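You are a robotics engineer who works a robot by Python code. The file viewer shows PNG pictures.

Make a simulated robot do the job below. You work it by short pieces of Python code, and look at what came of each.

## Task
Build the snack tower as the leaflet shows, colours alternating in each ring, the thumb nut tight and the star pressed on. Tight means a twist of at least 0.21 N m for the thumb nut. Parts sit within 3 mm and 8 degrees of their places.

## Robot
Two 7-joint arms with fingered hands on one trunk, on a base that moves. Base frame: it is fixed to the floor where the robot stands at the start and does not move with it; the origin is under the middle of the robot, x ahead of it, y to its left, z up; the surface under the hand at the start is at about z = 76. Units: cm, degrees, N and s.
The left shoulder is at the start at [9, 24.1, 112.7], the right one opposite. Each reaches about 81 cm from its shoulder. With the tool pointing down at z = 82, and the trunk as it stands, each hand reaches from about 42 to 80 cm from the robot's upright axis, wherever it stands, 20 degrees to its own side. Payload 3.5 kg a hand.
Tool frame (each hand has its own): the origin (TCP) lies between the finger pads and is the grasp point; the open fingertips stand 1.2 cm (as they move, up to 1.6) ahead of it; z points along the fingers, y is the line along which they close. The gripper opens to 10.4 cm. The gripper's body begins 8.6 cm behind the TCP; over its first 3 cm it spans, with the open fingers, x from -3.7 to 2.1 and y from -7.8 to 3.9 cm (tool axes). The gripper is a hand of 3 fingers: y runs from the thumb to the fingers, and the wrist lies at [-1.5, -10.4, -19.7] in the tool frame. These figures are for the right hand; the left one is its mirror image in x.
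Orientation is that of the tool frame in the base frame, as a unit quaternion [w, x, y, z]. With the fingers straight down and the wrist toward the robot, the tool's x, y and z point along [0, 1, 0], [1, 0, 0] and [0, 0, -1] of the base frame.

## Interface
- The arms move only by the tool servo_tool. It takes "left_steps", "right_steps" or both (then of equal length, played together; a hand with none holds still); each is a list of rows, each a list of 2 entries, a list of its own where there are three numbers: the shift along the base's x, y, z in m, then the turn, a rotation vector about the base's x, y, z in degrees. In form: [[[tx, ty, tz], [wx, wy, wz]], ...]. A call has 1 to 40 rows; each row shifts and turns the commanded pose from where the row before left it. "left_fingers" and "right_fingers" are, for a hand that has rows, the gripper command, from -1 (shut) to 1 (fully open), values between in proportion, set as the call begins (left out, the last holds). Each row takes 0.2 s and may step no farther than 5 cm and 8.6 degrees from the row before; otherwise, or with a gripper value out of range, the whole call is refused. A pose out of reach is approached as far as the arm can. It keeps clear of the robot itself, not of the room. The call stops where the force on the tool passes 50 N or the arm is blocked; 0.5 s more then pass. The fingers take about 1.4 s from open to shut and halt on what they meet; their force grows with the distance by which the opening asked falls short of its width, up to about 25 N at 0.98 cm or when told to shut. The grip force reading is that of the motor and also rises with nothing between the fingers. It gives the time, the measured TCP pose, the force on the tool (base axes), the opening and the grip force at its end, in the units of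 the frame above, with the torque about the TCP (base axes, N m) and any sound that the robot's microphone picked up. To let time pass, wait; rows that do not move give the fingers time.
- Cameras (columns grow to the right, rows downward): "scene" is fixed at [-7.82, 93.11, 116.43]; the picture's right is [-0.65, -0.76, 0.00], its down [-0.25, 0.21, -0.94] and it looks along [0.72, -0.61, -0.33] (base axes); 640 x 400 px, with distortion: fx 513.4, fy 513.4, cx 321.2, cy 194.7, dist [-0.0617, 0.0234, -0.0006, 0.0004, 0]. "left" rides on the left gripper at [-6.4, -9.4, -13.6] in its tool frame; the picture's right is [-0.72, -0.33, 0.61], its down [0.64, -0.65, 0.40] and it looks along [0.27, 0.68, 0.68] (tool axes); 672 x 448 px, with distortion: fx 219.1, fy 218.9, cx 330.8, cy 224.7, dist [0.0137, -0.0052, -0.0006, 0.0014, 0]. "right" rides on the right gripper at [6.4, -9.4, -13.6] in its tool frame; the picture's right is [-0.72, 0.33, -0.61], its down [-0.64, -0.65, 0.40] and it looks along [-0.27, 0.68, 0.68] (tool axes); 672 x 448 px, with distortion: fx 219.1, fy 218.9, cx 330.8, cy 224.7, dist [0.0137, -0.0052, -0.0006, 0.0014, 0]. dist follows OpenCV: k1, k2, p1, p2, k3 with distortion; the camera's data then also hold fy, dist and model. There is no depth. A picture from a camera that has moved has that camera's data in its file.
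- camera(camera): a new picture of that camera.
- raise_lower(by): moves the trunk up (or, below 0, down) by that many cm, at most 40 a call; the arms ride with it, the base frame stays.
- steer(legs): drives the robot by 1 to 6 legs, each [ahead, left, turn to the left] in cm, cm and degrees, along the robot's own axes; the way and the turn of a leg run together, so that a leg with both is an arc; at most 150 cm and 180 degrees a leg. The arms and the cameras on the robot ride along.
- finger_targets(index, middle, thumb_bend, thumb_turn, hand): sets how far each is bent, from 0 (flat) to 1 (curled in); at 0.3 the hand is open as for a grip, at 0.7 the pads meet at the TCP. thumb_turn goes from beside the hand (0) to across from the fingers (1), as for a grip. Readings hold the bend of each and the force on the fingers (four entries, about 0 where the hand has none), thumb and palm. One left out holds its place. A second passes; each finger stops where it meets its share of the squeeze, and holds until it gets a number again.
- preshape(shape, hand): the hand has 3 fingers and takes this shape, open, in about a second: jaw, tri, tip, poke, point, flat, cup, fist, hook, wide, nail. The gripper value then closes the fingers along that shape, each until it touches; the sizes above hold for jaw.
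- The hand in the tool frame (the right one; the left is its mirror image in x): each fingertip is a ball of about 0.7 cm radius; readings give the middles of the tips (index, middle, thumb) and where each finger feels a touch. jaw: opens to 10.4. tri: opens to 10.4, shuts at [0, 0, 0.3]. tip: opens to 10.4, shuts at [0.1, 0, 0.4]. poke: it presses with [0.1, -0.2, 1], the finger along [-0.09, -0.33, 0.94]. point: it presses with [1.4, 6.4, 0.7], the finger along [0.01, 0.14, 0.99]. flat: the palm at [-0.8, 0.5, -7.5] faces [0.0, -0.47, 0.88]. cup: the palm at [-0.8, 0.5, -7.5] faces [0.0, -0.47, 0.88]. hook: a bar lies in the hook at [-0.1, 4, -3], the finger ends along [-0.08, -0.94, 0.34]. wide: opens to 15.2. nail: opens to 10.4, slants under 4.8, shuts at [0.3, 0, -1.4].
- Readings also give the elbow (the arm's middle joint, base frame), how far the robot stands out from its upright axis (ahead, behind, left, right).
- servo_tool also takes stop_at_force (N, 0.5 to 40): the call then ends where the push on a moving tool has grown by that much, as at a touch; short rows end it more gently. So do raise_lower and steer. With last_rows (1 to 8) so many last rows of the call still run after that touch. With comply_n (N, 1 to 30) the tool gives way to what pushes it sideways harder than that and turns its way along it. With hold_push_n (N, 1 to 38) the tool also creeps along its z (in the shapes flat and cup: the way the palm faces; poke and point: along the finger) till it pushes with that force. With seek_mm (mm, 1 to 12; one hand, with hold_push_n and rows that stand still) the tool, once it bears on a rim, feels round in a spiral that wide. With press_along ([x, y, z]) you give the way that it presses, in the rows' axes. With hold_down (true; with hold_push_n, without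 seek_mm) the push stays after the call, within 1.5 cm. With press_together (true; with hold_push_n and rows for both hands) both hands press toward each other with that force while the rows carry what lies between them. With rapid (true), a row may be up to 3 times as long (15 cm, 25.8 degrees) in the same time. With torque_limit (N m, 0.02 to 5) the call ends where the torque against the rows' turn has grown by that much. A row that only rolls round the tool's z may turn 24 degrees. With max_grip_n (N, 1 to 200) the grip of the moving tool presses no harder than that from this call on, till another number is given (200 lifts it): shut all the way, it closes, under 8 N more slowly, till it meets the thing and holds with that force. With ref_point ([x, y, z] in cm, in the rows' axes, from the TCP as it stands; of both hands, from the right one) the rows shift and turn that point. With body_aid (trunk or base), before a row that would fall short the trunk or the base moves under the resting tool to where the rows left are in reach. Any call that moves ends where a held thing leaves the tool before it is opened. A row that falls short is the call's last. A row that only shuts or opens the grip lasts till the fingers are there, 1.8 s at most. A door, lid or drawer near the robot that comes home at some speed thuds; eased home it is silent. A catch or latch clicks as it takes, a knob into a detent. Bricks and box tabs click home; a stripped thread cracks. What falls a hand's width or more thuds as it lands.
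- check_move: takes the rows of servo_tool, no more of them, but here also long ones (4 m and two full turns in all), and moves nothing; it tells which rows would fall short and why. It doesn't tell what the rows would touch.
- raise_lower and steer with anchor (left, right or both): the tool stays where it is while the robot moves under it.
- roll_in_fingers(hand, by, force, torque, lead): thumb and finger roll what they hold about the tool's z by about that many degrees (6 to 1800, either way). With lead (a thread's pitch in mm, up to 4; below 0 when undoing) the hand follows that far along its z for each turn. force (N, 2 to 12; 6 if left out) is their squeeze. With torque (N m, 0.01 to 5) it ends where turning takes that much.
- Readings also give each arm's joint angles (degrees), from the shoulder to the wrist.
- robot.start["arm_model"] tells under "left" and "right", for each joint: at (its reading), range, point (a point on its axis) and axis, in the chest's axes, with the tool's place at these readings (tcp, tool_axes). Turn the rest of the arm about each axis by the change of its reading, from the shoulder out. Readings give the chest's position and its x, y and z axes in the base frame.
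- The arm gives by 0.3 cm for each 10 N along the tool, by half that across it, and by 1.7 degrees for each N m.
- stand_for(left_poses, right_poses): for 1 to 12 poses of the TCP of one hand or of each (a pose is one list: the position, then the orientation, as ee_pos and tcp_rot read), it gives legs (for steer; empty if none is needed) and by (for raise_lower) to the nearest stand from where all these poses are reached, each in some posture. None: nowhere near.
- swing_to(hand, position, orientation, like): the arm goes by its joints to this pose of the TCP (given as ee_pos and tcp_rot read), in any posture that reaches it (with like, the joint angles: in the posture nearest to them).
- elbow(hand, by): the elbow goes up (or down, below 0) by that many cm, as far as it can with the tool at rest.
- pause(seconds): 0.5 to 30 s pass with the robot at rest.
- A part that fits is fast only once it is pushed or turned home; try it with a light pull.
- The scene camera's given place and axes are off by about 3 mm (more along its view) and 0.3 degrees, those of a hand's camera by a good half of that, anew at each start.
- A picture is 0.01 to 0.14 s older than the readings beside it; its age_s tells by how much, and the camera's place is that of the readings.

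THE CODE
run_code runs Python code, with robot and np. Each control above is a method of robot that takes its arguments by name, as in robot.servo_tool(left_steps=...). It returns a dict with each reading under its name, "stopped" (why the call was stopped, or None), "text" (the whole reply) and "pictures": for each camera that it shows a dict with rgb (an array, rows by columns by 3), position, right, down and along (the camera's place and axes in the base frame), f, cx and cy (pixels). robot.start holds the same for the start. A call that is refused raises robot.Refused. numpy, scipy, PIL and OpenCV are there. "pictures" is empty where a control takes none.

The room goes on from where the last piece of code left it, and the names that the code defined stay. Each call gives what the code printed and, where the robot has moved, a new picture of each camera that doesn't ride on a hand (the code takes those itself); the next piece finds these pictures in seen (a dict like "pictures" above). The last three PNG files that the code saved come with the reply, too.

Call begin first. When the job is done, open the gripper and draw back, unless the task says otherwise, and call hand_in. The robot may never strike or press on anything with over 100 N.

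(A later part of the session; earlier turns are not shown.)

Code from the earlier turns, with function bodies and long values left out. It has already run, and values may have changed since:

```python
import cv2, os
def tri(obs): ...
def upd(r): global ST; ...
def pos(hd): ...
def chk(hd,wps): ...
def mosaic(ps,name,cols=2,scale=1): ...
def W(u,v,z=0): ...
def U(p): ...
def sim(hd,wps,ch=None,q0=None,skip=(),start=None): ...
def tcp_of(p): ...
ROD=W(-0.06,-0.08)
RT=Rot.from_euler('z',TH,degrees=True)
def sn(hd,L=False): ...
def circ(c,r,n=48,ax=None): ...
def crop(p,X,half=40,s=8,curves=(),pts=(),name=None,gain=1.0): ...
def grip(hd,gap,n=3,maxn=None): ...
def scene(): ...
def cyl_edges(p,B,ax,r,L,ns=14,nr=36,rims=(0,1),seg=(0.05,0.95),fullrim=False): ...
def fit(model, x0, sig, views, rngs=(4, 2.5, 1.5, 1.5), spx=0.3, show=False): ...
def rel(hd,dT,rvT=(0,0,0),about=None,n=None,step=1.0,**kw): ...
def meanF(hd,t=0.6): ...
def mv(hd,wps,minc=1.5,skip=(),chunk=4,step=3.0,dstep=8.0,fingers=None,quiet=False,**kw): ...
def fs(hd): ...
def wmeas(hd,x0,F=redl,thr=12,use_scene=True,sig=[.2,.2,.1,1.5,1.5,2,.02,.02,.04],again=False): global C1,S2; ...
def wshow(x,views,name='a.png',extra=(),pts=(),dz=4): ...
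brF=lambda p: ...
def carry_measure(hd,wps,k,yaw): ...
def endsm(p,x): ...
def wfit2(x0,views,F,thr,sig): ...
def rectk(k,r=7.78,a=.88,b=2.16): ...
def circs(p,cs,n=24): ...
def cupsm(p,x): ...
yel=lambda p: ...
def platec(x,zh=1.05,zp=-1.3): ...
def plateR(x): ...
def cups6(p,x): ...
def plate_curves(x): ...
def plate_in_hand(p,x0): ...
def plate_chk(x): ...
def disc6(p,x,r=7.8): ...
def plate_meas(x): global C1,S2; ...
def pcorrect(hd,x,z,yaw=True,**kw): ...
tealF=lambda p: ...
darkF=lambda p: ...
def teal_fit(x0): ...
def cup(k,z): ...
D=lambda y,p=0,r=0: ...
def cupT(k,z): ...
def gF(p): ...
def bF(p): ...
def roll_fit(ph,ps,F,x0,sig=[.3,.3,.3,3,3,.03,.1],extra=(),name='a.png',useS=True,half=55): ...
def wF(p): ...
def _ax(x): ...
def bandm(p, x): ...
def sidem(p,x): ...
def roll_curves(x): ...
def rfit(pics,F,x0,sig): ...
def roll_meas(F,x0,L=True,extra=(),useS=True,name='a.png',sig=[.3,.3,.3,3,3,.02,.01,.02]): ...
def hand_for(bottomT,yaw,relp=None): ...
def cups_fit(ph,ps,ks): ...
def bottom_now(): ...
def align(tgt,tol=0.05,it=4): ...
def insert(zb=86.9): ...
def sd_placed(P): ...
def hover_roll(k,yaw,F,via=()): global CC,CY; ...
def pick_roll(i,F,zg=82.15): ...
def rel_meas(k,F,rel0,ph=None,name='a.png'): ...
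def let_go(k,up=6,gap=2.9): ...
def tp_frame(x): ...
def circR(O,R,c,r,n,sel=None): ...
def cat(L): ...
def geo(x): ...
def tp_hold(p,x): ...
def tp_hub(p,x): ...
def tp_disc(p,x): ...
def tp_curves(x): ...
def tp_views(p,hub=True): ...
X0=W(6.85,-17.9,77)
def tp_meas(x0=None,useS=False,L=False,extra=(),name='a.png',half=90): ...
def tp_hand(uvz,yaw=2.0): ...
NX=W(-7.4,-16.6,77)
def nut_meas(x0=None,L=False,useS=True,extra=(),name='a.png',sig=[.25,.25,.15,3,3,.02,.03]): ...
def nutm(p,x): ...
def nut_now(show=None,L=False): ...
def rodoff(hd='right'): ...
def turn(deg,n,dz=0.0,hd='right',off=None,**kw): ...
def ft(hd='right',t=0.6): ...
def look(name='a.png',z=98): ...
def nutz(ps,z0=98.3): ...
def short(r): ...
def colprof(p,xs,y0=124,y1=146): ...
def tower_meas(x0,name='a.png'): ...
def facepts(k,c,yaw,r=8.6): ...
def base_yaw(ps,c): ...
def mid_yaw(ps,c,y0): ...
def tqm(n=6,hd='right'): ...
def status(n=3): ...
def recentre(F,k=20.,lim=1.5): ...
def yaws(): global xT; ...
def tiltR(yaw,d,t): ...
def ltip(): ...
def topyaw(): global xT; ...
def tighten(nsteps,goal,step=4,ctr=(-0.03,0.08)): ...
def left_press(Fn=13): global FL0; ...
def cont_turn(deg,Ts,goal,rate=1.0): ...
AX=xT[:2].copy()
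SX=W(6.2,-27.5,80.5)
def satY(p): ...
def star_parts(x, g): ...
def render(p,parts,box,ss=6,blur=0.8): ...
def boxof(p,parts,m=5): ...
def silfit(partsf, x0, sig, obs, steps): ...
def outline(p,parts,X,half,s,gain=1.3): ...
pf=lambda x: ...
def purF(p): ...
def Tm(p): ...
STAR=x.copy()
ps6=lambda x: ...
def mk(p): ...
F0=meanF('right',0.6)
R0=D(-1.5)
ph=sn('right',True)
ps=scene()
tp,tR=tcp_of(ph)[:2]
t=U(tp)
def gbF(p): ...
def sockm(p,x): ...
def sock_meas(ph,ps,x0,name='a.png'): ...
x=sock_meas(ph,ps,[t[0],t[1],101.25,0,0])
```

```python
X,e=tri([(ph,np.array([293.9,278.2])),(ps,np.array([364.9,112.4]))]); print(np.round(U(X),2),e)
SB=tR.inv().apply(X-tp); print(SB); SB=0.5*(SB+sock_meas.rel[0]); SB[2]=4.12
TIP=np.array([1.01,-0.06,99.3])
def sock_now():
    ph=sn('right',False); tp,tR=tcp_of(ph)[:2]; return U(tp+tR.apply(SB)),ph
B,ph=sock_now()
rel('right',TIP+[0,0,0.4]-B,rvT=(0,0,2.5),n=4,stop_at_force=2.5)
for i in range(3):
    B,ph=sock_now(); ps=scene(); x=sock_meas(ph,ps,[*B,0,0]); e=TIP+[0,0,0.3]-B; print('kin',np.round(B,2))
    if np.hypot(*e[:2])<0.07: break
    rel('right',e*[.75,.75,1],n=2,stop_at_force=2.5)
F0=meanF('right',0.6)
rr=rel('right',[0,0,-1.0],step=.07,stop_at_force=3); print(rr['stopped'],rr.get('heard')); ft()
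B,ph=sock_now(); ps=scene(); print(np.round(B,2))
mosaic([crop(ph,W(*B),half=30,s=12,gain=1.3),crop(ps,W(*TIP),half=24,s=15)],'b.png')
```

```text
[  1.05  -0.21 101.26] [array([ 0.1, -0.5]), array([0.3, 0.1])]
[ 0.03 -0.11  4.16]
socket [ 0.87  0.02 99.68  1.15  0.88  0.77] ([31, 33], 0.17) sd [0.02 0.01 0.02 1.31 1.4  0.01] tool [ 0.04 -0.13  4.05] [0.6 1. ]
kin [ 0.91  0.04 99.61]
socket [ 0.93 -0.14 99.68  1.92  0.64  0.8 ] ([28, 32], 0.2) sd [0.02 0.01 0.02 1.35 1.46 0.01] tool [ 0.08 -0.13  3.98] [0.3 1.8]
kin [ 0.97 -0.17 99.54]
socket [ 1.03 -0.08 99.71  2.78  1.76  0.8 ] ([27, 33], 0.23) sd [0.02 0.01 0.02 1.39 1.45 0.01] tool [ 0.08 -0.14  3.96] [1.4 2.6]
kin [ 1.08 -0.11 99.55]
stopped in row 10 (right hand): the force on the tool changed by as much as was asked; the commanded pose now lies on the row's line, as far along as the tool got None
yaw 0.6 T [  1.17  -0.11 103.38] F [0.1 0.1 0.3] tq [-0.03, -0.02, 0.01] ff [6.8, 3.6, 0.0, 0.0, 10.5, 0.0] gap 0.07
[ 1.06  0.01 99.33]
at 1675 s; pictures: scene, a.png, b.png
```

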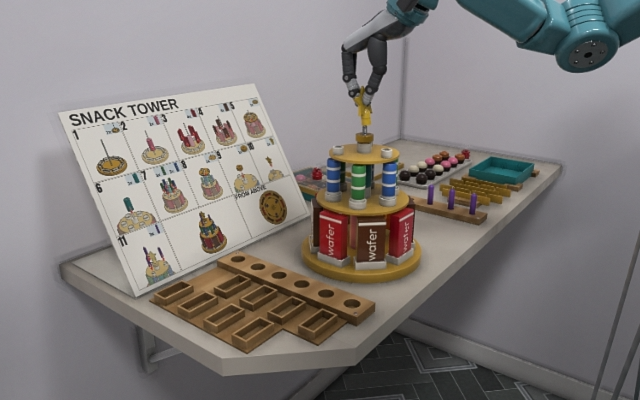

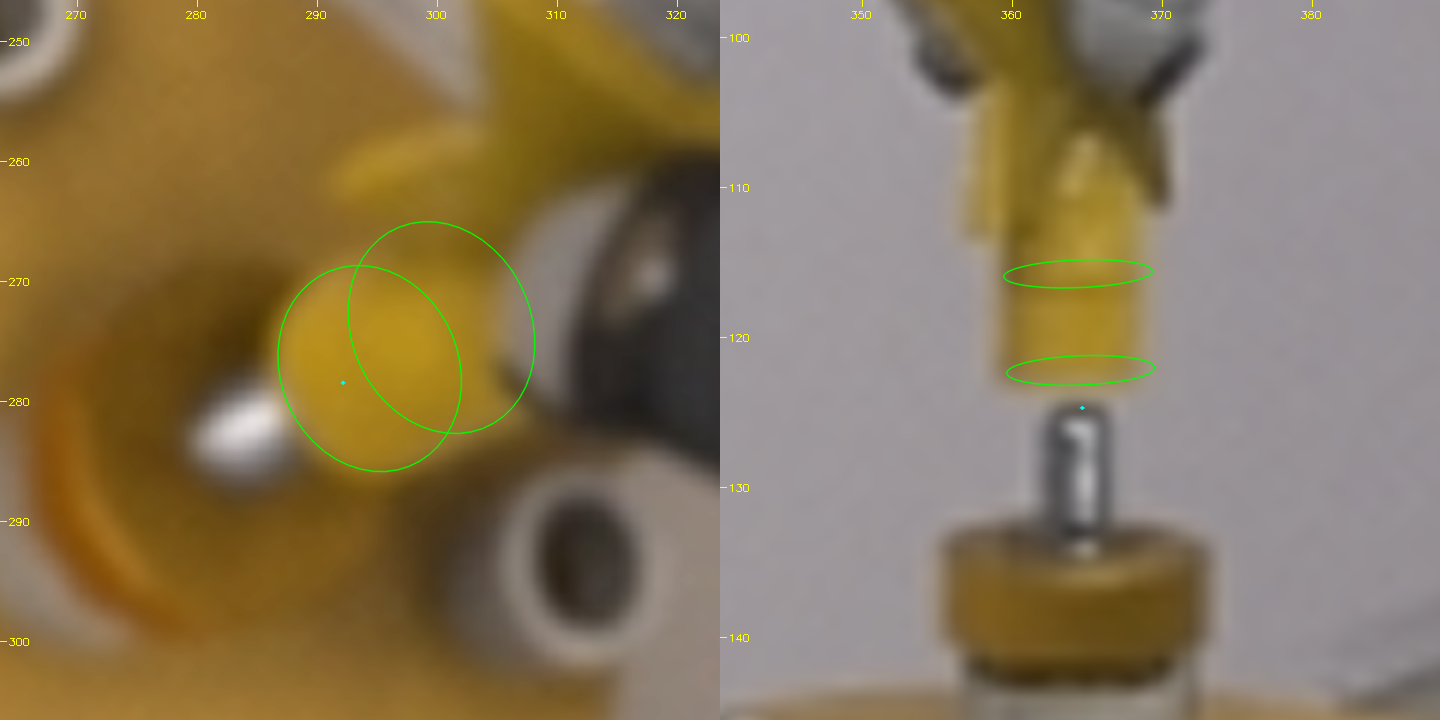

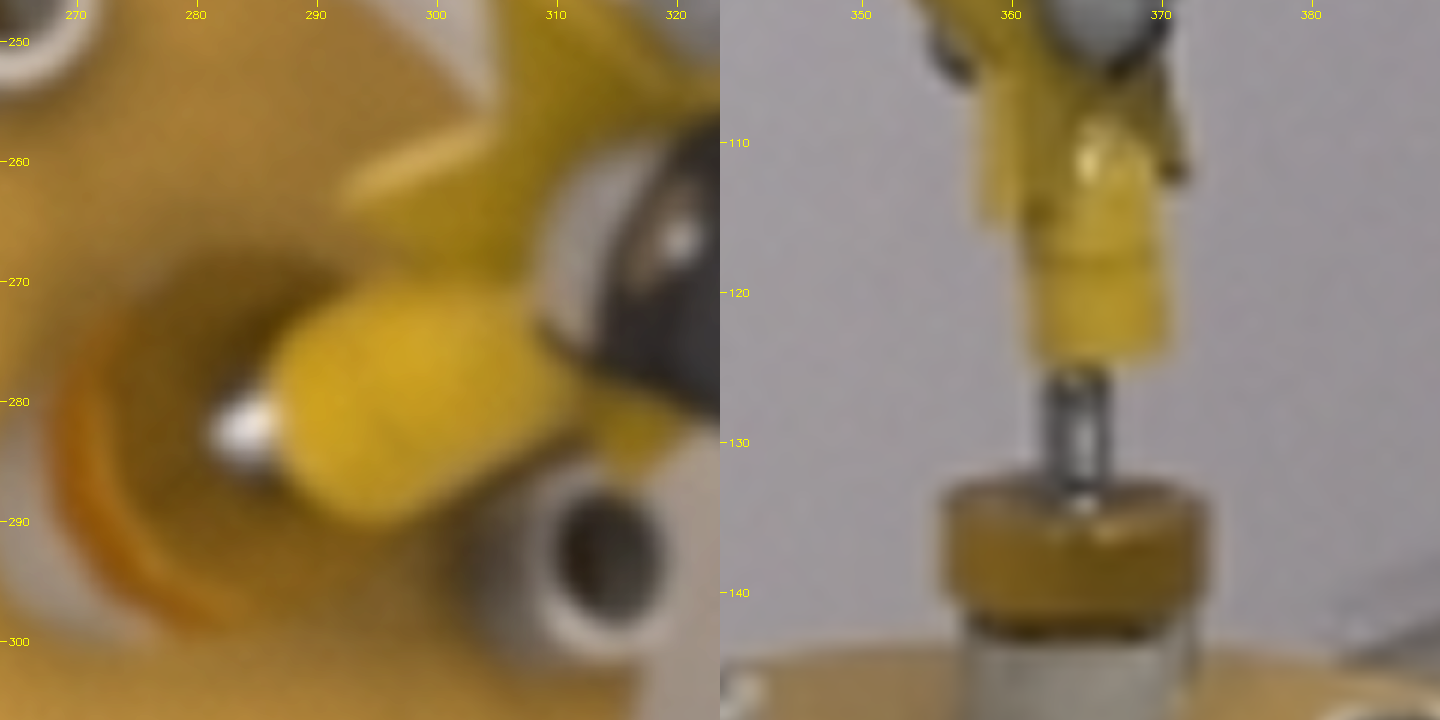

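```python
fs('right'); print(ST['right_touch'])
rr=rel('right',[0,0,0.6],n=3); fs('right'); print(ST['right_touch'])
B,ph=sock_now(); ps=scene()
x=sock_meas(ph,ps,[B[0]-0.2,B[1],B[2],6,0])
mosaic([crop(ph,pos('right')-[0,0,1.5],half=45,s=8,gain=1.3),crop(ps,pos('right')-[0,0,1.5],half=30,s=12)],'b.png')
```

```text
fingers 0.07 [6.8, 3.5, 0.0, 0.0, 10.5, 0.0] [[0.59, 0.56, 0.27], [-1.02, 0.55, 0.24], [0.13, -0.28, 0.22]] [0.7, 0.71, 0.72, 1.0]
[[0.61, 0.49, 0.26], [-1.01, 0.23, 0.21], [-0.01, -0.07, 0.18]]
  fingers 0.07 [6.9, 3.5, 0.1, 0.0, 10.3, 0.0] [[0.59, 0.56, 0.27], [-1.02, 0.55, 0.24], [0.13, -0.28, 0.22]] [0.7, 0.71, 0.72, 1.0]
[[0.62, 0.49, 0.24], [-0.99, 0.17, 0.27], [0.08, -0.11, 0.28]]
socket [  0.64  -0.03 100.12   7.06  -1.03   0.76] ([33, 34], 0.21) sd [0.02 0.01 0.02 1.3  1.29 0.01] tool [ 0.02 -0.54  3.92] [-1.4  6.8]
at 1676 s; pictures: scene, a.png, b.png
```

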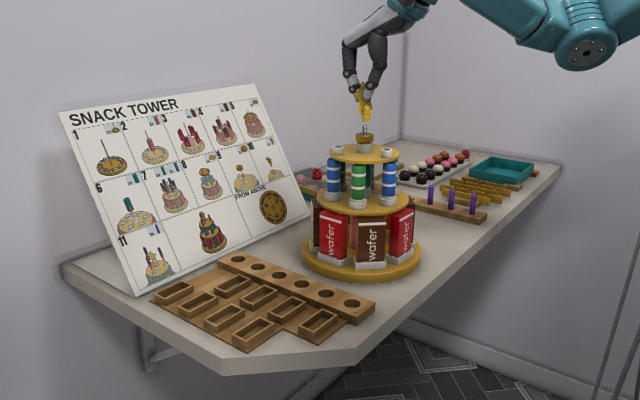

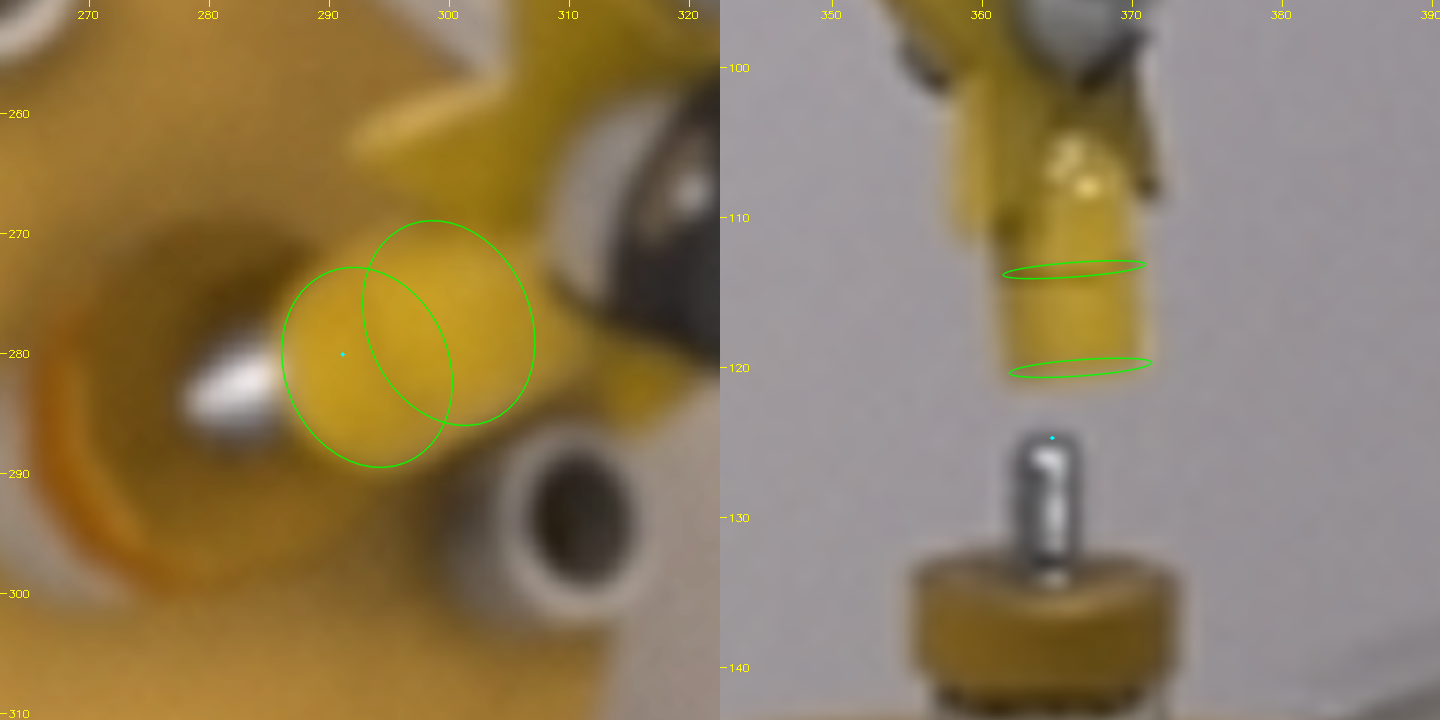

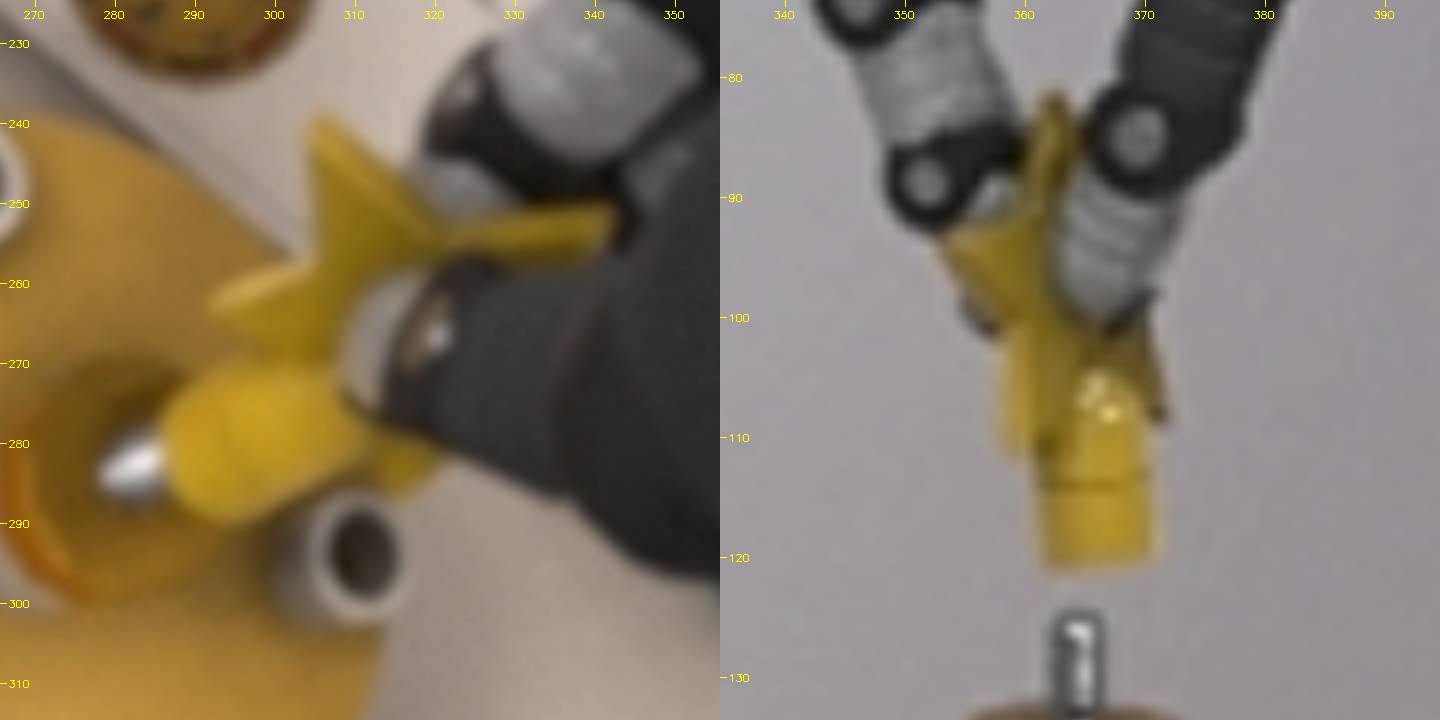

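```python
SB,SA=sock_meas.rel; SB=SB+np.array([0,0,0.1])
B,ph=sock_now()
rel('right',TIP+[0,0,0.9]-B,rvT=(-1.0,-7,0),about=None,n=5,stop_at_force=2.5); fs('right')
B,ph=sock_now(); print(np.round(B,2))
wl=[(W(-14,18,108),D(-15)),(W(-16,6,92),D(0))]
print(sim('left',wl),chk('left',wl))
```

```text
fingers 0.07 [6.8, 3.5, 0.1, 0.0, 10.4, 0.0] [[0.59, 0.56, 0.27], [-1.02, 0.55, 0.24], [0.13, -0.28, 0.22]] [0.7, 0.71, 0.72, 1.0]
[  1.43  -0.15 100.16]
((7.5, 'top', 'f2'), np.float64(0.0), array([ 41.,  21., -76., 116.,   5., -95.,  77.])) every row is in reach
left fingertips at the last pose, as now bent (base frame): [[32.5, 36.6, 91.6], [31.9, 37.6, 96.6], [32.2, 36.1, 96.0]]
at 1678 s; pictures: scene
```

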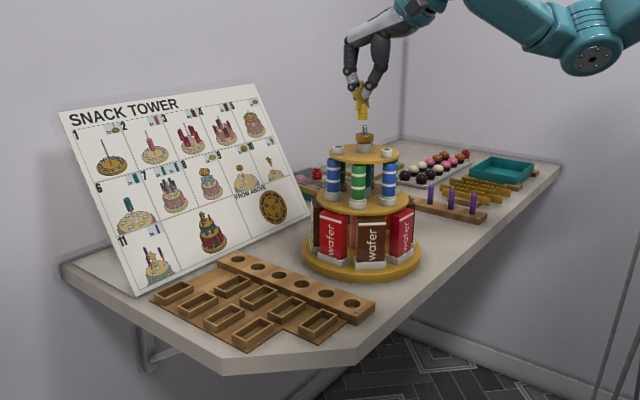

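```python
ok=mv('left',[(W(-14,18,108),D(-15)),(W(-14,7,92),D(0))],minc=2.5)
pl=sn('left',True); ph=sn('right',True); ps=scene()
mosaic([crop(pl,W(*TIP)+[0,0,1.5],half=40,s=8,gain=1.2,pts=[W(*TIP)]),crop(ph,W(*TIP)+[0,0,1.5],half=40,s=8,gain=1.3,pts=[W(*TIP)]),crop(ps,W(*TIP)+[0,0,1.5],half=26,s=12,pts=[W(*TIP)])],'a.png',cols=3) if False else None
a=crop(pl,W(*TIP)+[0,0,1.5],half=40,s=8,gain=1.2,pts=[W(*TIP)]); b=crop(ph,W(*TIP)+[0,0,1.5],half=40,s=8,gain=1.3,pts=[W(*TIP)]); c=crop(ps,W(*TIP)+[0,0,1.5],half=32,s=10,pts=[W(*TIP)])
mosaic([a,b,c],'a.png',cols=3)
```

```text
left T [-14.01   7.07  91.81] yaw 0.1 z [-0.01  0.   -1.  ] F [0.0, 1.2, -0.3] gap 0.01 gf 0.0 J [ 40.  22. -73. 113.   7. -92.  74.] elb [-32.  35. 108.] stop: None
   worst (6.4, 'top', 'f2')
loc n 265 med 0.23 corr [ 0.01  0.01  0.   -0.01 -0.01 -0.  ]
loc n 264 med 0.37 corr [-0.02  0.01  0.1  -0.    0.03 -0.05]
at 1684 s; pictures: scene, a.png
```

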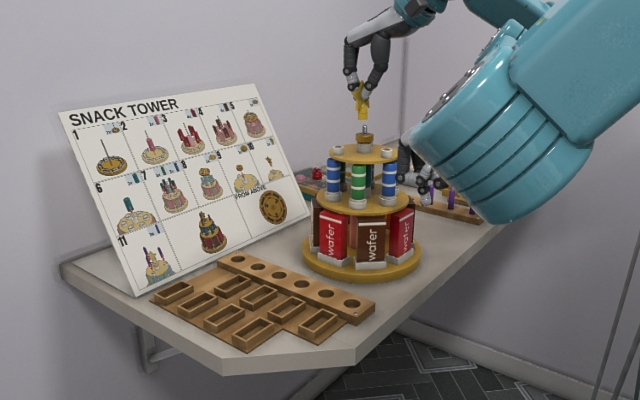

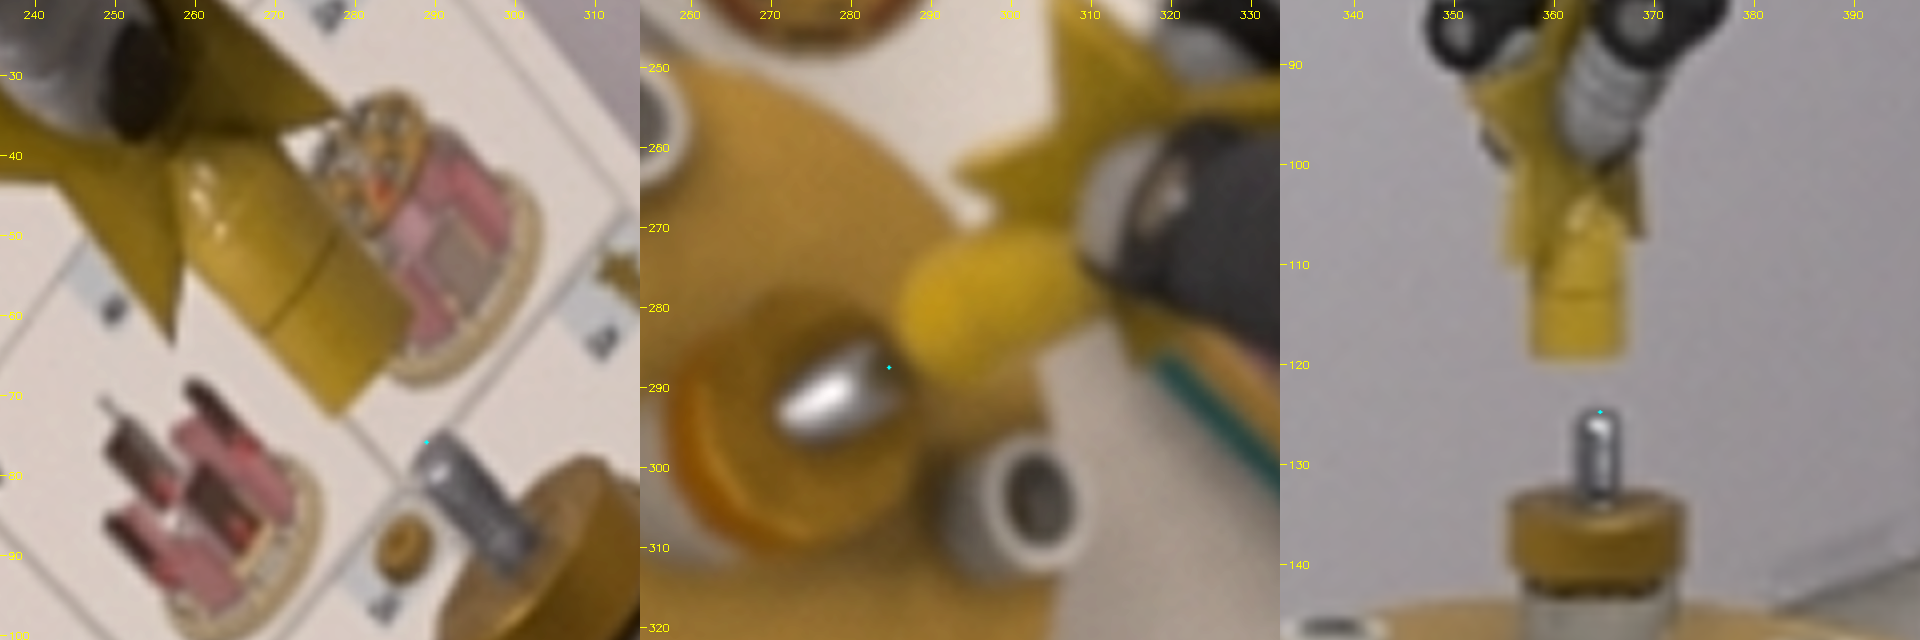

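```python
def rodm(p,x):
    return cyl_edges(p,W(x[0],x[1],98.35),np.array([0,0,1.]),x[2],0.75,ns=8,rims=(),seg=(0.0,1.0))
def rawB(p): return -cv2.GaussianBlur(p['rgb'][...,2].astype(np.float32),(0,0),0.4)
def rawG(p): return -cv2.GaussianBlur(p['rgb'].astype(np.float32).mean(2),(0,0),0.4)
def sockm2(p,x):
    C,ax=_ax(x); return cyl_edges(p,C,ax,x[5],1.5,ns=10,rims=(0,),seg=(0.06,0.95))
def both(x0,name='a.png',rod=True):
    global ROD
    pl=sn('left',False); ps=scene()
    if rod:
        ROD=fit(rodm,ROD,[.2,.2,.03],[(pl,rawG(pl),8,1),(ps,rawG(ps),8,1)],rngs=(2,1.5,1.5)); i0=fit.info
    x=fit(sockm2,list(x0[:5])+[0.77],[.3,.3,.2,3,3,.02],[(pl,rawB(pl),8,1),(ps,rawB(ps),8,1)],rngs=(3,2,1.5,1.5))
    print('rod',np.round(ROD,2),'socket',np.round(x,2),fit.info,'sd',np.round(fit.sd[:5],2),'err',np.round(ROD[:2]-x[:2],2))
    C,ax=_ax(x); cur=[circ(C,x[5],ax=ax),circ(C+1.05*ax,x[5],ax=ax),circ(W(*ROD[:2],99.2),ROD[2])]
    if name: mosaic([crop(pl,W(*TIP)+[0,0,.6],half=30,s=10,gain=1.1,curves=cur),crop(ps,W(*TIP)+[0,0,.6],half=20,s=15,curves=cur)],name)
    return x
ROD=np.array([1.01,-0.06,0.36])
x=both([1.43,-0.1,100.25,0,0])
```

```text
rod [ 1.01 -0.06  0.36] socket [  1.43  -0.1  100.25   0.     0.     0.77] ([0, 0], nan) sd [0.3 0.3 0.2 3.  3. ] err [-0.42  0.04]
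at 1685 s; pictures: scene, a.png
```

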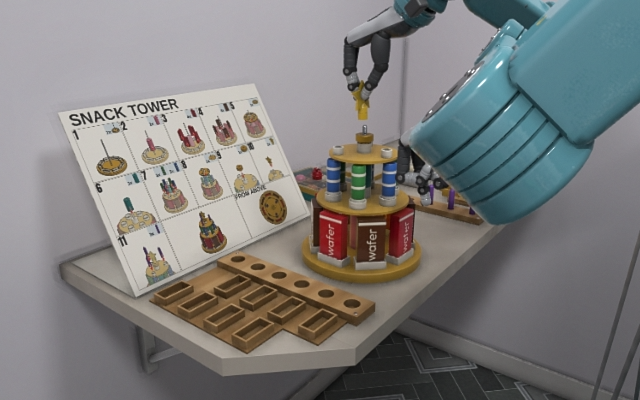

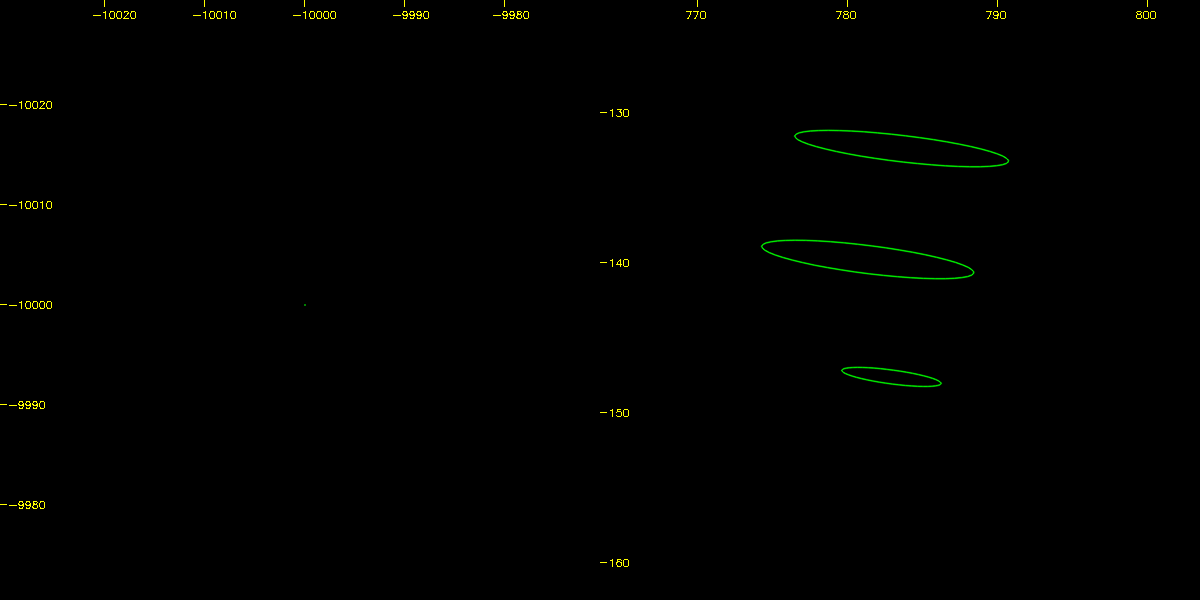

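```python
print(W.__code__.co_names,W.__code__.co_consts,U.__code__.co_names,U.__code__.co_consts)
o1=X0-RT.apply([6.85,-17.9,77]); o2=SX-RT.apply([6.2,-27.5,80.5]); o3=NX-RT.apply([-7.4,-16.6,77]); print(o1,o2,o3)
import dis; dis.dis(W)
users=[n for n,f in list(globals().items()) if callable(f) and hasattr(f,'__code__') and 'ROD' in f.__code__.co_names]; print(users)
```

```text
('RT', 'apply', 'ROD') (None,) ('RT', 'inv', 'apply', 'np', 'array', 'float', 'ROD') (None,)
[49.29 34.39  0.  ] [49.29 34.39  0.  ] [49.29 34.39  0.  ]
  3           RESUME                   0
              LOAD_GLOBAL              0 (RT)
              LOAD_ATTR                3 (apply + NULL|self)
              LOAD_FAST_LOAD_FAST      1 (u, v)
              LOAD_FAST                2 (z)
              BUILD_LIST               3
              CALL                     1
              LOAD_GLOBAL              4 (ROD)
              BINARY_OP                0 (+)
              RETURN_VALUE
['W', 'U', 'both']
at 1685 s; pictures: none, as the robot has not moved
```

```python
ROD=np.r_[o1[:2],0.0]; print(U(pos('right')),U(pos('left')))
def both(x0,name='a.png',rod=True):
    global RDX
    pl=sn('left',False); ps=scene()
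    if rod:
        RDX=fit(rodm,RDX,[.2,.2,.03],[(pl,rawG(pl),8,1),(ps,rawG(ps),8,1)],rngs=(2,1.5,1.5)); i0=fit.info
    x=fit(sockm2,list(x0[:5])+[0.77],[.3,.3,.2,3,3,.02],[(pl,rawB(pl),8,1),(ps,rawB(ps),8,1)],rngs=(3,2,1.5,1.5))
    print('rod',np.round(RDX,2),'socket',np.round(x,2),fit.info,'sd',np.round(fit.sd[:5],2),'err',np.round(RDX[:2]-x[:2],2))
    C,ax=_ax(x); cur=[circ(C,x[5],ax=ax),circ(C+1.05*ax,x[5],ax=ax),circ(W(*RDX[:2],99.2),RDX[2])]
    if name: mosaic([crop(pl,W(*TIP)+[0,0,.6],half=30,s=10,gain=1.1,curves=cur),crop(ps,W(*TIP)+[0,0,.6],half=20,s=15,curves=cur)],name)
    return x
RDX=np.array([1.01,-0.06,0.36])
x=both([1.43,-0.1,100.25,0,0])
```

```text
[  1.57  -0.05 104.2 ] [-14.01   7.03  91.83]
rod [ 0.99 -0.02  0.36] socket [  1.57  -0.19 100.19   0.62   0.32   0.75] ([37, 38], 0.13) sd [0.02 0.01 0.01 1.18 0.71] err [-0.58  0.17]
at 1685 s; pictures: scene, a.png
```

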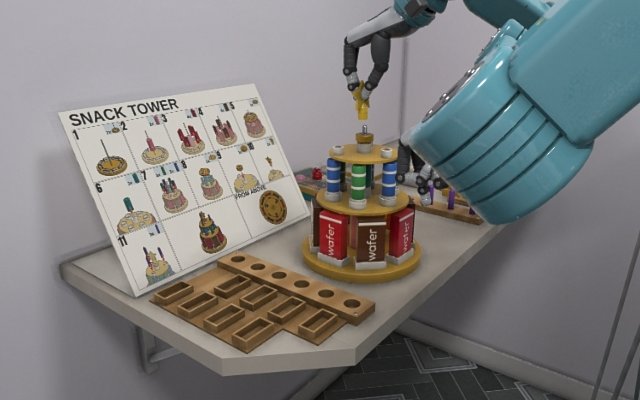

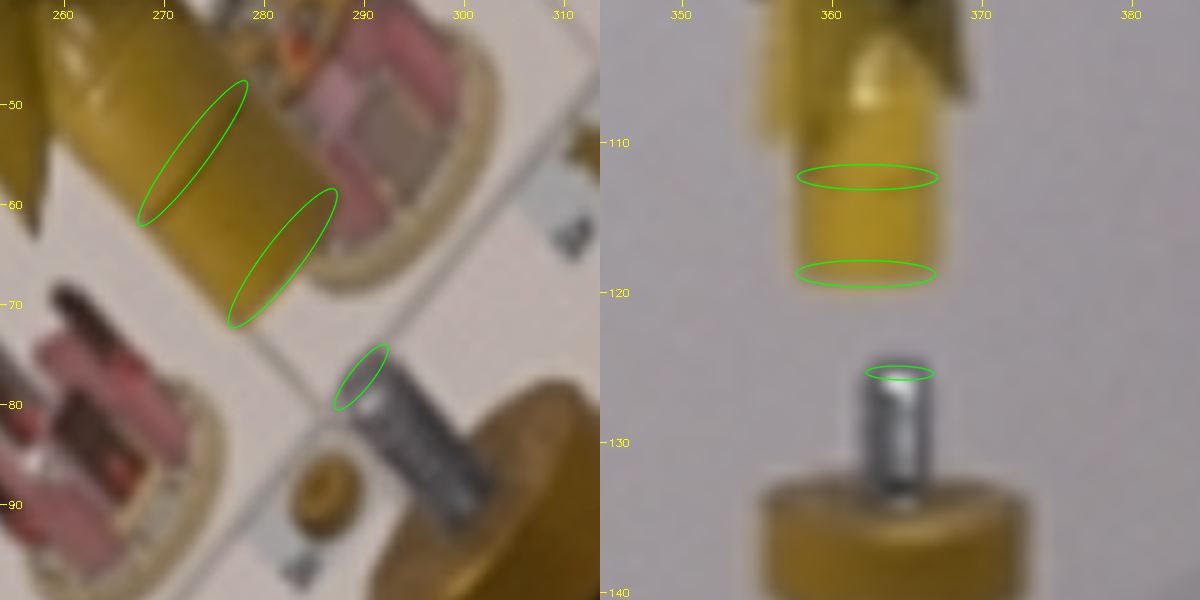

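```python
def goto_sock(x,z,gain=0.8,rv=(0,0,0),n=3):
    e=np.r_[(RDX[:2]-x[:2])*gain,z-x[2]]
    off=W(*x[:3])-pos('right')
    rows=[[list(map(float,RT.apply(e)/n/100)),list(map(float,RT.apply(rv)/n))]]*n
    r=upd(robot.servo_tool(right_steps=rows,ref_point=[float(a) for a in off],stop_at_force=2.0))
    if r['stopped']: print(r['stopped'])
    return both(np.r_[x[:3]+e,x[3:5]])
x=goto_sock(x,99.8,gain=0.9,rv=(0,0,5))
for z in (99.55,99.45,99.42,99.42,99.42,99.42):
    x=goto_sock(x,z,gain=0.6)
    if np.hypot(*(RDX[:2]-x[:2]))<0.05 and x[2]<99.5: break
fs('right')
```

```text
rod [ 0.99 -0.03  0.37] socket [ 1.12 -0.03 99.89  0.35  1.02  0.75] ([38, 38], 0.12) sd [0.02 0.01 0.01 1.19 0.68] err [-0.13  0.  ]
rod [ 1.01 -0.03  0.36] socket [ 0.97 -0.01 99.55  2.61  1.08  0.75] ([38, 38], 0.14) sd [0.02 0.01 0.01 1.27 0.71] err [ 0.05 -0.02]
rod [ 1.01 -0.03  0.36] socket [ 1.04 -0.09 99.46  1.36  1.38  0.75] ([37, 38], 0.13) sd [0.02 0.01 0.01 1.38 0.69] err [-0.03  0.06]
rod [ 1.01 -0.03  0.36] socket [ 0.99 -0.01 99.42  1.03  1.76  0.75] ([36, 38], 0.13) sd [0.02 0.01 0.01 1.36 0.77] err [ 0.02 -0.01]
  fingers 0.18 [6.7, 4.0, 0.0, 0.0, 10.9, 0.1] [[0.46, 0.61, 0.3], [-1.08, 0.42, 0.19], [-0.04, -0.29, 0.06]] [0.7, 0.71, 0.71, 1.0]
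at 1692 s; pictures: scene, a.png
```

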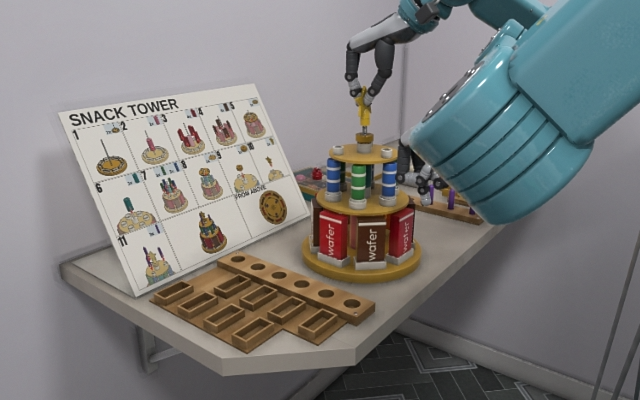

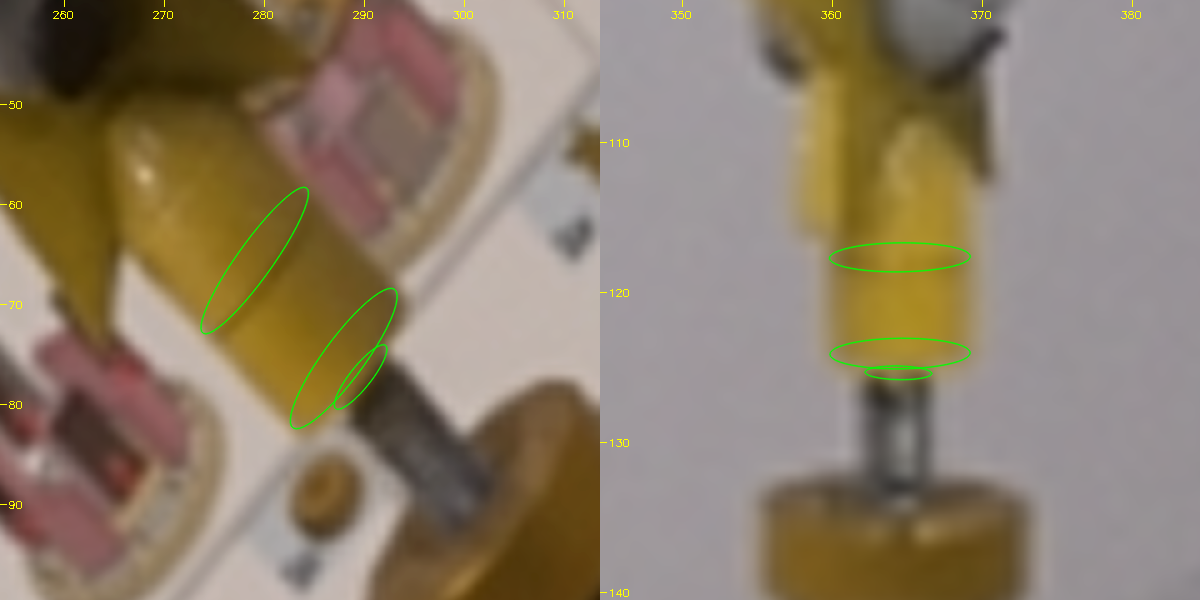

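```python
F0=meanF('right',0.6)
def step_down(x,dz,stop=2.0,gain=0.5):
    e=np.r_[(RDX[:2]-x[:2])*gain,-dz]
    r=upd(robot.servo_tool(right_steps=[[list(map(float,RT.apply(e)/2/100)),[0,0,0]]]*2,stop_at_force=stop))
    x=both(np.r_[x[:2],x[2]-dz*0.7,x[3:5]],rod=False); F=meanF('right',0.5)-F0
    print('     ',bool(r['stopped']),'F',np.round(F,1),'tcp z %.2f'%U(pos('right'))[2],ST['right_finger forces'][:5],r.get('heard',''))
    return x,F
for i in range(5):
    x,F=step_down(x,0.1)
    if F[2]>1.5 or np.hypot(*(RDX[:2]-x[:2]))>0.13 or np.hypot(*x[3:5])>5: break
```

```text
rod [ 1.01 -0.03  0.36] socket [ 1.05 -0.05 99.29 -0.14  2.68  0.75] ([34, 33], 0.1) sd [0.02 0.01 0.01 1.48 0.76] err [-0.04  0.03]
      False F [ 0.1  0.1 -0.1] tcp z 103.20 [6.2, 4.3, 0.1, 0.1, 10.6] 
rod [ 1.01 -0.03  0.36] socket [ 0.95 -0.02 99.1   0.28  1.53  0.75] ([35, 33], 0.14) sd [0.03 0.01 0.01 1.48 0.74] err [ 0.06 -0.01]
      False F [ 0.5 -0.2  0.1] tcp z 103.21 [6.9, 3.8, 0.1, 0.1, 10.3] 
rod [ 1.01 -0.03  0.36] socket [ 0.99  0.01 99.11  0.23  2.7   0.75] ([32, 34], 0.13) sd [0.03 0.01 0.01 1.51 0.76] err [ 0.02 -0.04]
      False F [ 0.5 -0.6  0.1] tcp z 103.14 [6.9, 3.9, 0.0, 0.1, 10.6] 
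rod [ 1.01 -0.03  0.36] socket [ 0.98  0.   98.98  1.83  2.53  0.75] ([34, 36], 0.12) sd [0.02 0.01 0.02 1.42 0.82] err [ 0.03 -0.03]
      False F [ 0.5 -0.2 -0.1] tcp z 102.84 [6.6, 4.3, 0.1, 0.0, 10.9] 
rod [ 1.01 -0.03  0.36] socket [ 0.98 -0.09 98.69  1.47  2.44  0.75] ([33, 35], 0.13) sd [0.02 0.01 0.01 1.45 0.82] err [0.03 0.07]
      False F [ 0.4 -0.1  0.1] tcp z 102.77 [6.7, 4.3, 0.0, 0.0, 10.6]
at 1701 s; pictures: scene, a.png
```

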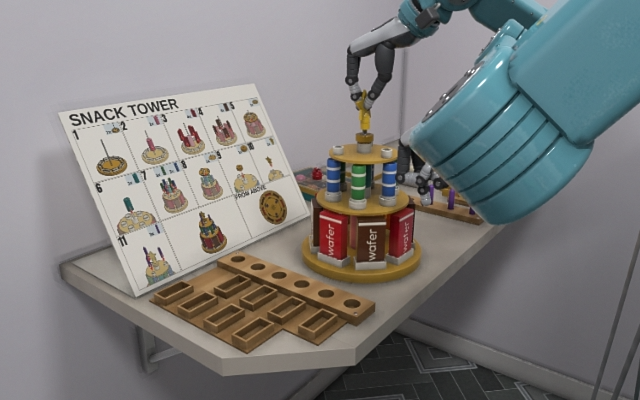

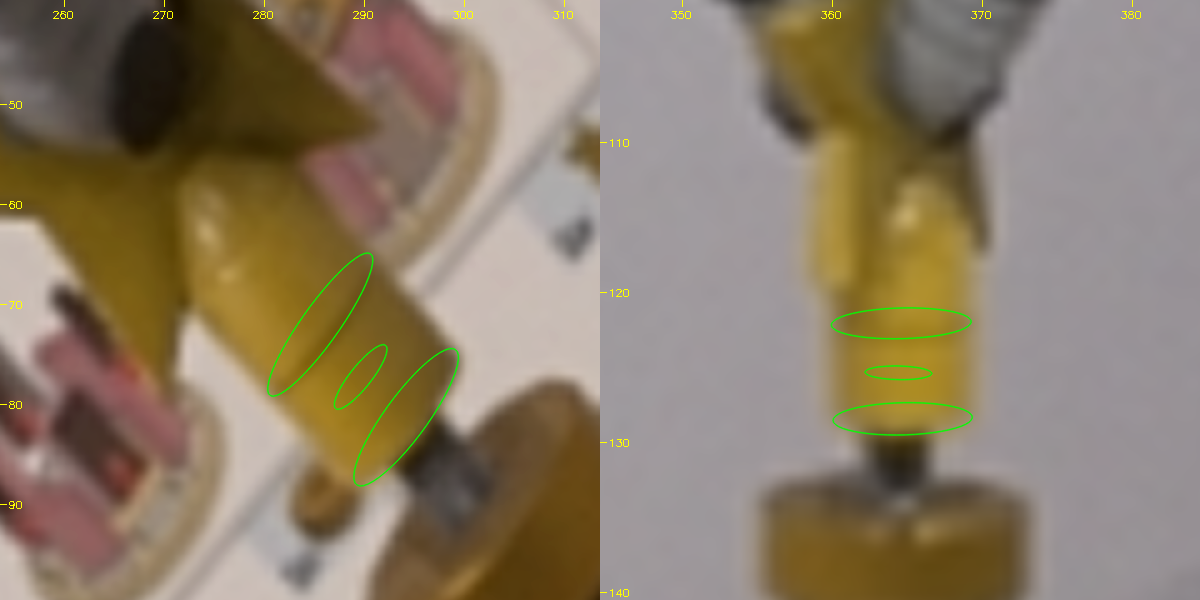

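```python
x=goto_sock(x,x[2]-0.03,gain=0.3,rv=(2.0,-0.8,0))
for i in range(6):
    x,F=step_down(x,0.1,stop=4,gain=0.2)
    if F[2]>2.5 or np.hypot(*(RDX[:2]-x[:2]))>0.2 or np.hypot(*x[3:5])>6: break
```

```text
rod [ 1.   -0.04  0.36] socket [ 1.   -0.1  98.7   0.25  1.2   0.75] ([34, 34], 0.12) sd [0.02 0.01 0.01 1.44 0.81] err [-0.    0.06]
rod [ 1.   -0.04  0.36] socket [ 0.96 -0.04 98.7  -0.02  1.42  0.75] ([32, 34], 0.13) sd [0.03 0.01 0.01 1.49 0.84] err [ 0.04 -0.  ]
      False F [ 0.7 -0.8 -0.2] tcp z 102.79 [6.5, 4.5, 0.0, 0.0, 10.7] 
rod [ 1.   -0.04  0.36] socket [ 0.98 -0.01 98.57 -0.31  1.39  0.75] ([38, 34], 0.15) sd [0.03 0.01 0.01 1.53 0.86] err [ 0.02 -0.03]
      False F [ 0.7 -0.9 -0.1] tcp z 102.75 [6.4, 4.9, 0.0, 0.0, 10.6] 
rod [ 1.   -0.04  0.36] socket [ 0.98 -0.05 98.48  1.9   0.59  0.76] ([38, 35], 0.11) sd [0.02 0.01 0.01 1.46 0.81] err [0.03 0.01]
      False F [ 0.2 -0.4  0.6] tcp z 102.71 [6.8, 4.4, 0.1, 0.0, 11.2] 
rod [ 1.   -0.04  0.36] socket [ 0.98 -0.05 98.5   0.29  1.15  0.76] ([34, 38], 0.14) sd [0.02 0.02 0.01 1.43 0.89] err [0.02 0.01]
      False F [ 0.5 -0.2 -0.4] tcp z 102.38 [7.0, 4.7, 0.0, 0.0, 11.3] 
rod [ 1.   -0.04  0.36] socket [ 0.99 -0.06 98.4  -0.01  1.18  0.76] ([34, 38], 0.14) sd [0.02 0.02 0.01 1.46 0.9 ] err [0.01 0.02]
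      False F [ 0.1 -0.1 -0.3] tcp z 102.36 [7.1, 3.9, 0.0, 0.0, 11.0] 
rod [ 1.   -0.04  0.36] socket [ 0.99 -0.06 98.38  0.9   0.74  0.76] ([33, 38], 0.14) sd [0.02 0.02 0.01 1.46 0.89] err [0.01 0.02]
      False F [ 0.5 -0.4  1.7] tcp z 102.32 [7.6, 4.2, 0.0, 0.0, 11.9]
at 1713 s; pictures: scene, a.png
```

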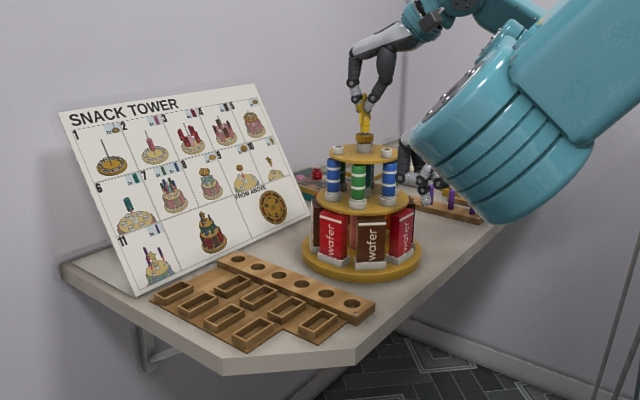

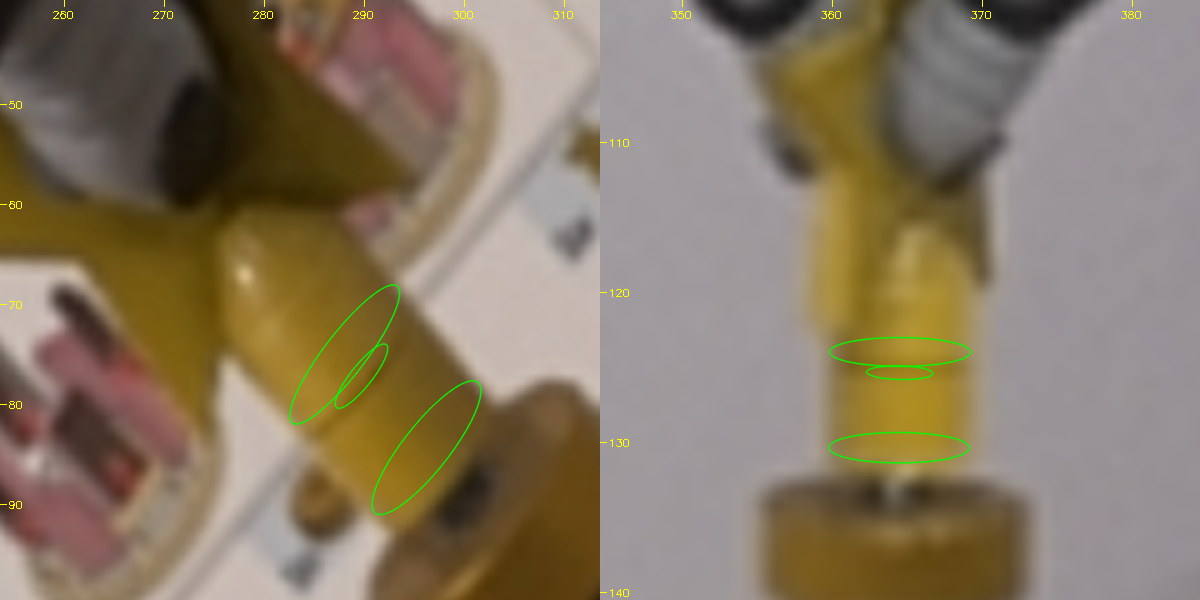

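```python
import inspect
print(x, F0)
r=robot.pause(seconds=0.5); upd(r); print(r['text'])
```

```text
[ 0.99 -0.06 98.38  0.9   0.74  0.76] [-0.27  0.16 -0.09]
time_s: 1713.6
left_ee_pos: [34.08, 38.22, 91.84]
left_tcp_rot: [-0.002, 0.626, 0.78, -0.002]
left_force: [1.1, 0.2, -1.0]
left_mean force: [-0.27, -0.01, -0.09]
left_ft_torque: [0.0, 0.01, 0.01]
left_finger_gap: 0.01
left_gripper_force: 0.2
left_shape: poke
left_bend: [0.71, 0.93, 1.0, 1.0]
left_finger forces: [0.1, 0.0, 0.1, 0.0, 0.0, 0.1]
left_fingertips: [[-0.27, 0.07, 0.4], [0.89, -0.31, -4.64], [-0.6, -0.35, -4.12]]
left_joint angles: [40.5, 21.9, -72.8, 112.7, 6.8, -91.6, 73.8]
left_elbow: [10.29, 61.83, 108.49]
right_ee_pos: [50.16, 34.44, 102.32]
right_tcp_rot: [0.037, 0.587, 0.806, 0.058]
right_force: [-0.2, -0.9, 1.6]
right_mean force: [0.47, -0.62, 1.88]
right_ft_torque: [-0.01, -0.02, 0.0]
right_finger_gap: 0.0
right_gripper_force: 14.0
right_shape: jaw
right_bend: [0.71, 0.71, 0.72, 1.0]
right_finger forces: [7.6, 4.3, 0.1, 0.0, 11.9, 0.0]
right_fingertips: [[0.51, 0.55, 0.32], [-1.11, 0.39, 0.31], [0.14, -0.37, 0.23]]
right_touch: [[0.63, 0.4, 0.27], [-1.05, 0.35, 0.28], [0.0, -0.04, 0.16]]
right_joint angles: [49.9, 10.6, -53.2, 94.4, 10.2, -83.8, 49.7]
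right_elbow: [28.3, 4.1, 111.55]
trunk travel left (down, up): [-40.5, 34.9]
robot x, y, heading: [-3.81, 24.89, 12.8]
stands out: [59.3, 24.0, 39.0, 34.1]
chest position: [-2.02, 25.25, 131.1]
chest axes: [[0.9734, 0.2213, -0.0587], [-0.2217, 0.9751, 0.0], [0.0573, 0.013, 0.9983]]
at 1714 s; pictures: scene
```

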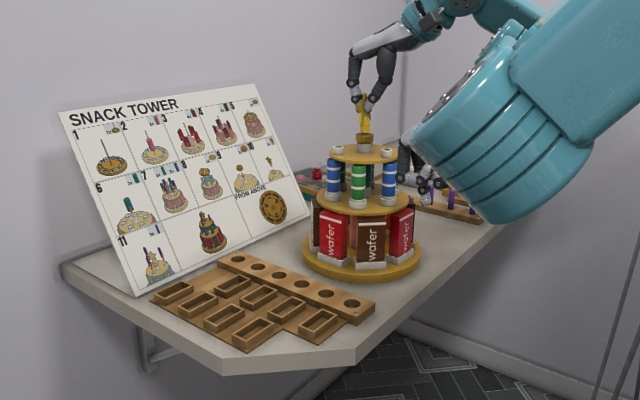

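```python
x=both(x)
pl=sn('left',False)
mosaic([crop(pl,W(1.0,-0.06,101),half=70,s=6,gain=1.1)],'b.png')
```

```text
rod [ 1.   -0.04  0.36] socket [ 0.98 -0.05 98.37  1.51  0.89  0.76] ([32, 38], 0.12) sd [0.02 0.01 0.01 1.46 0.82] err [0.02 0.01]
at 1715 s; pictures: scene, a.png, b.png
```

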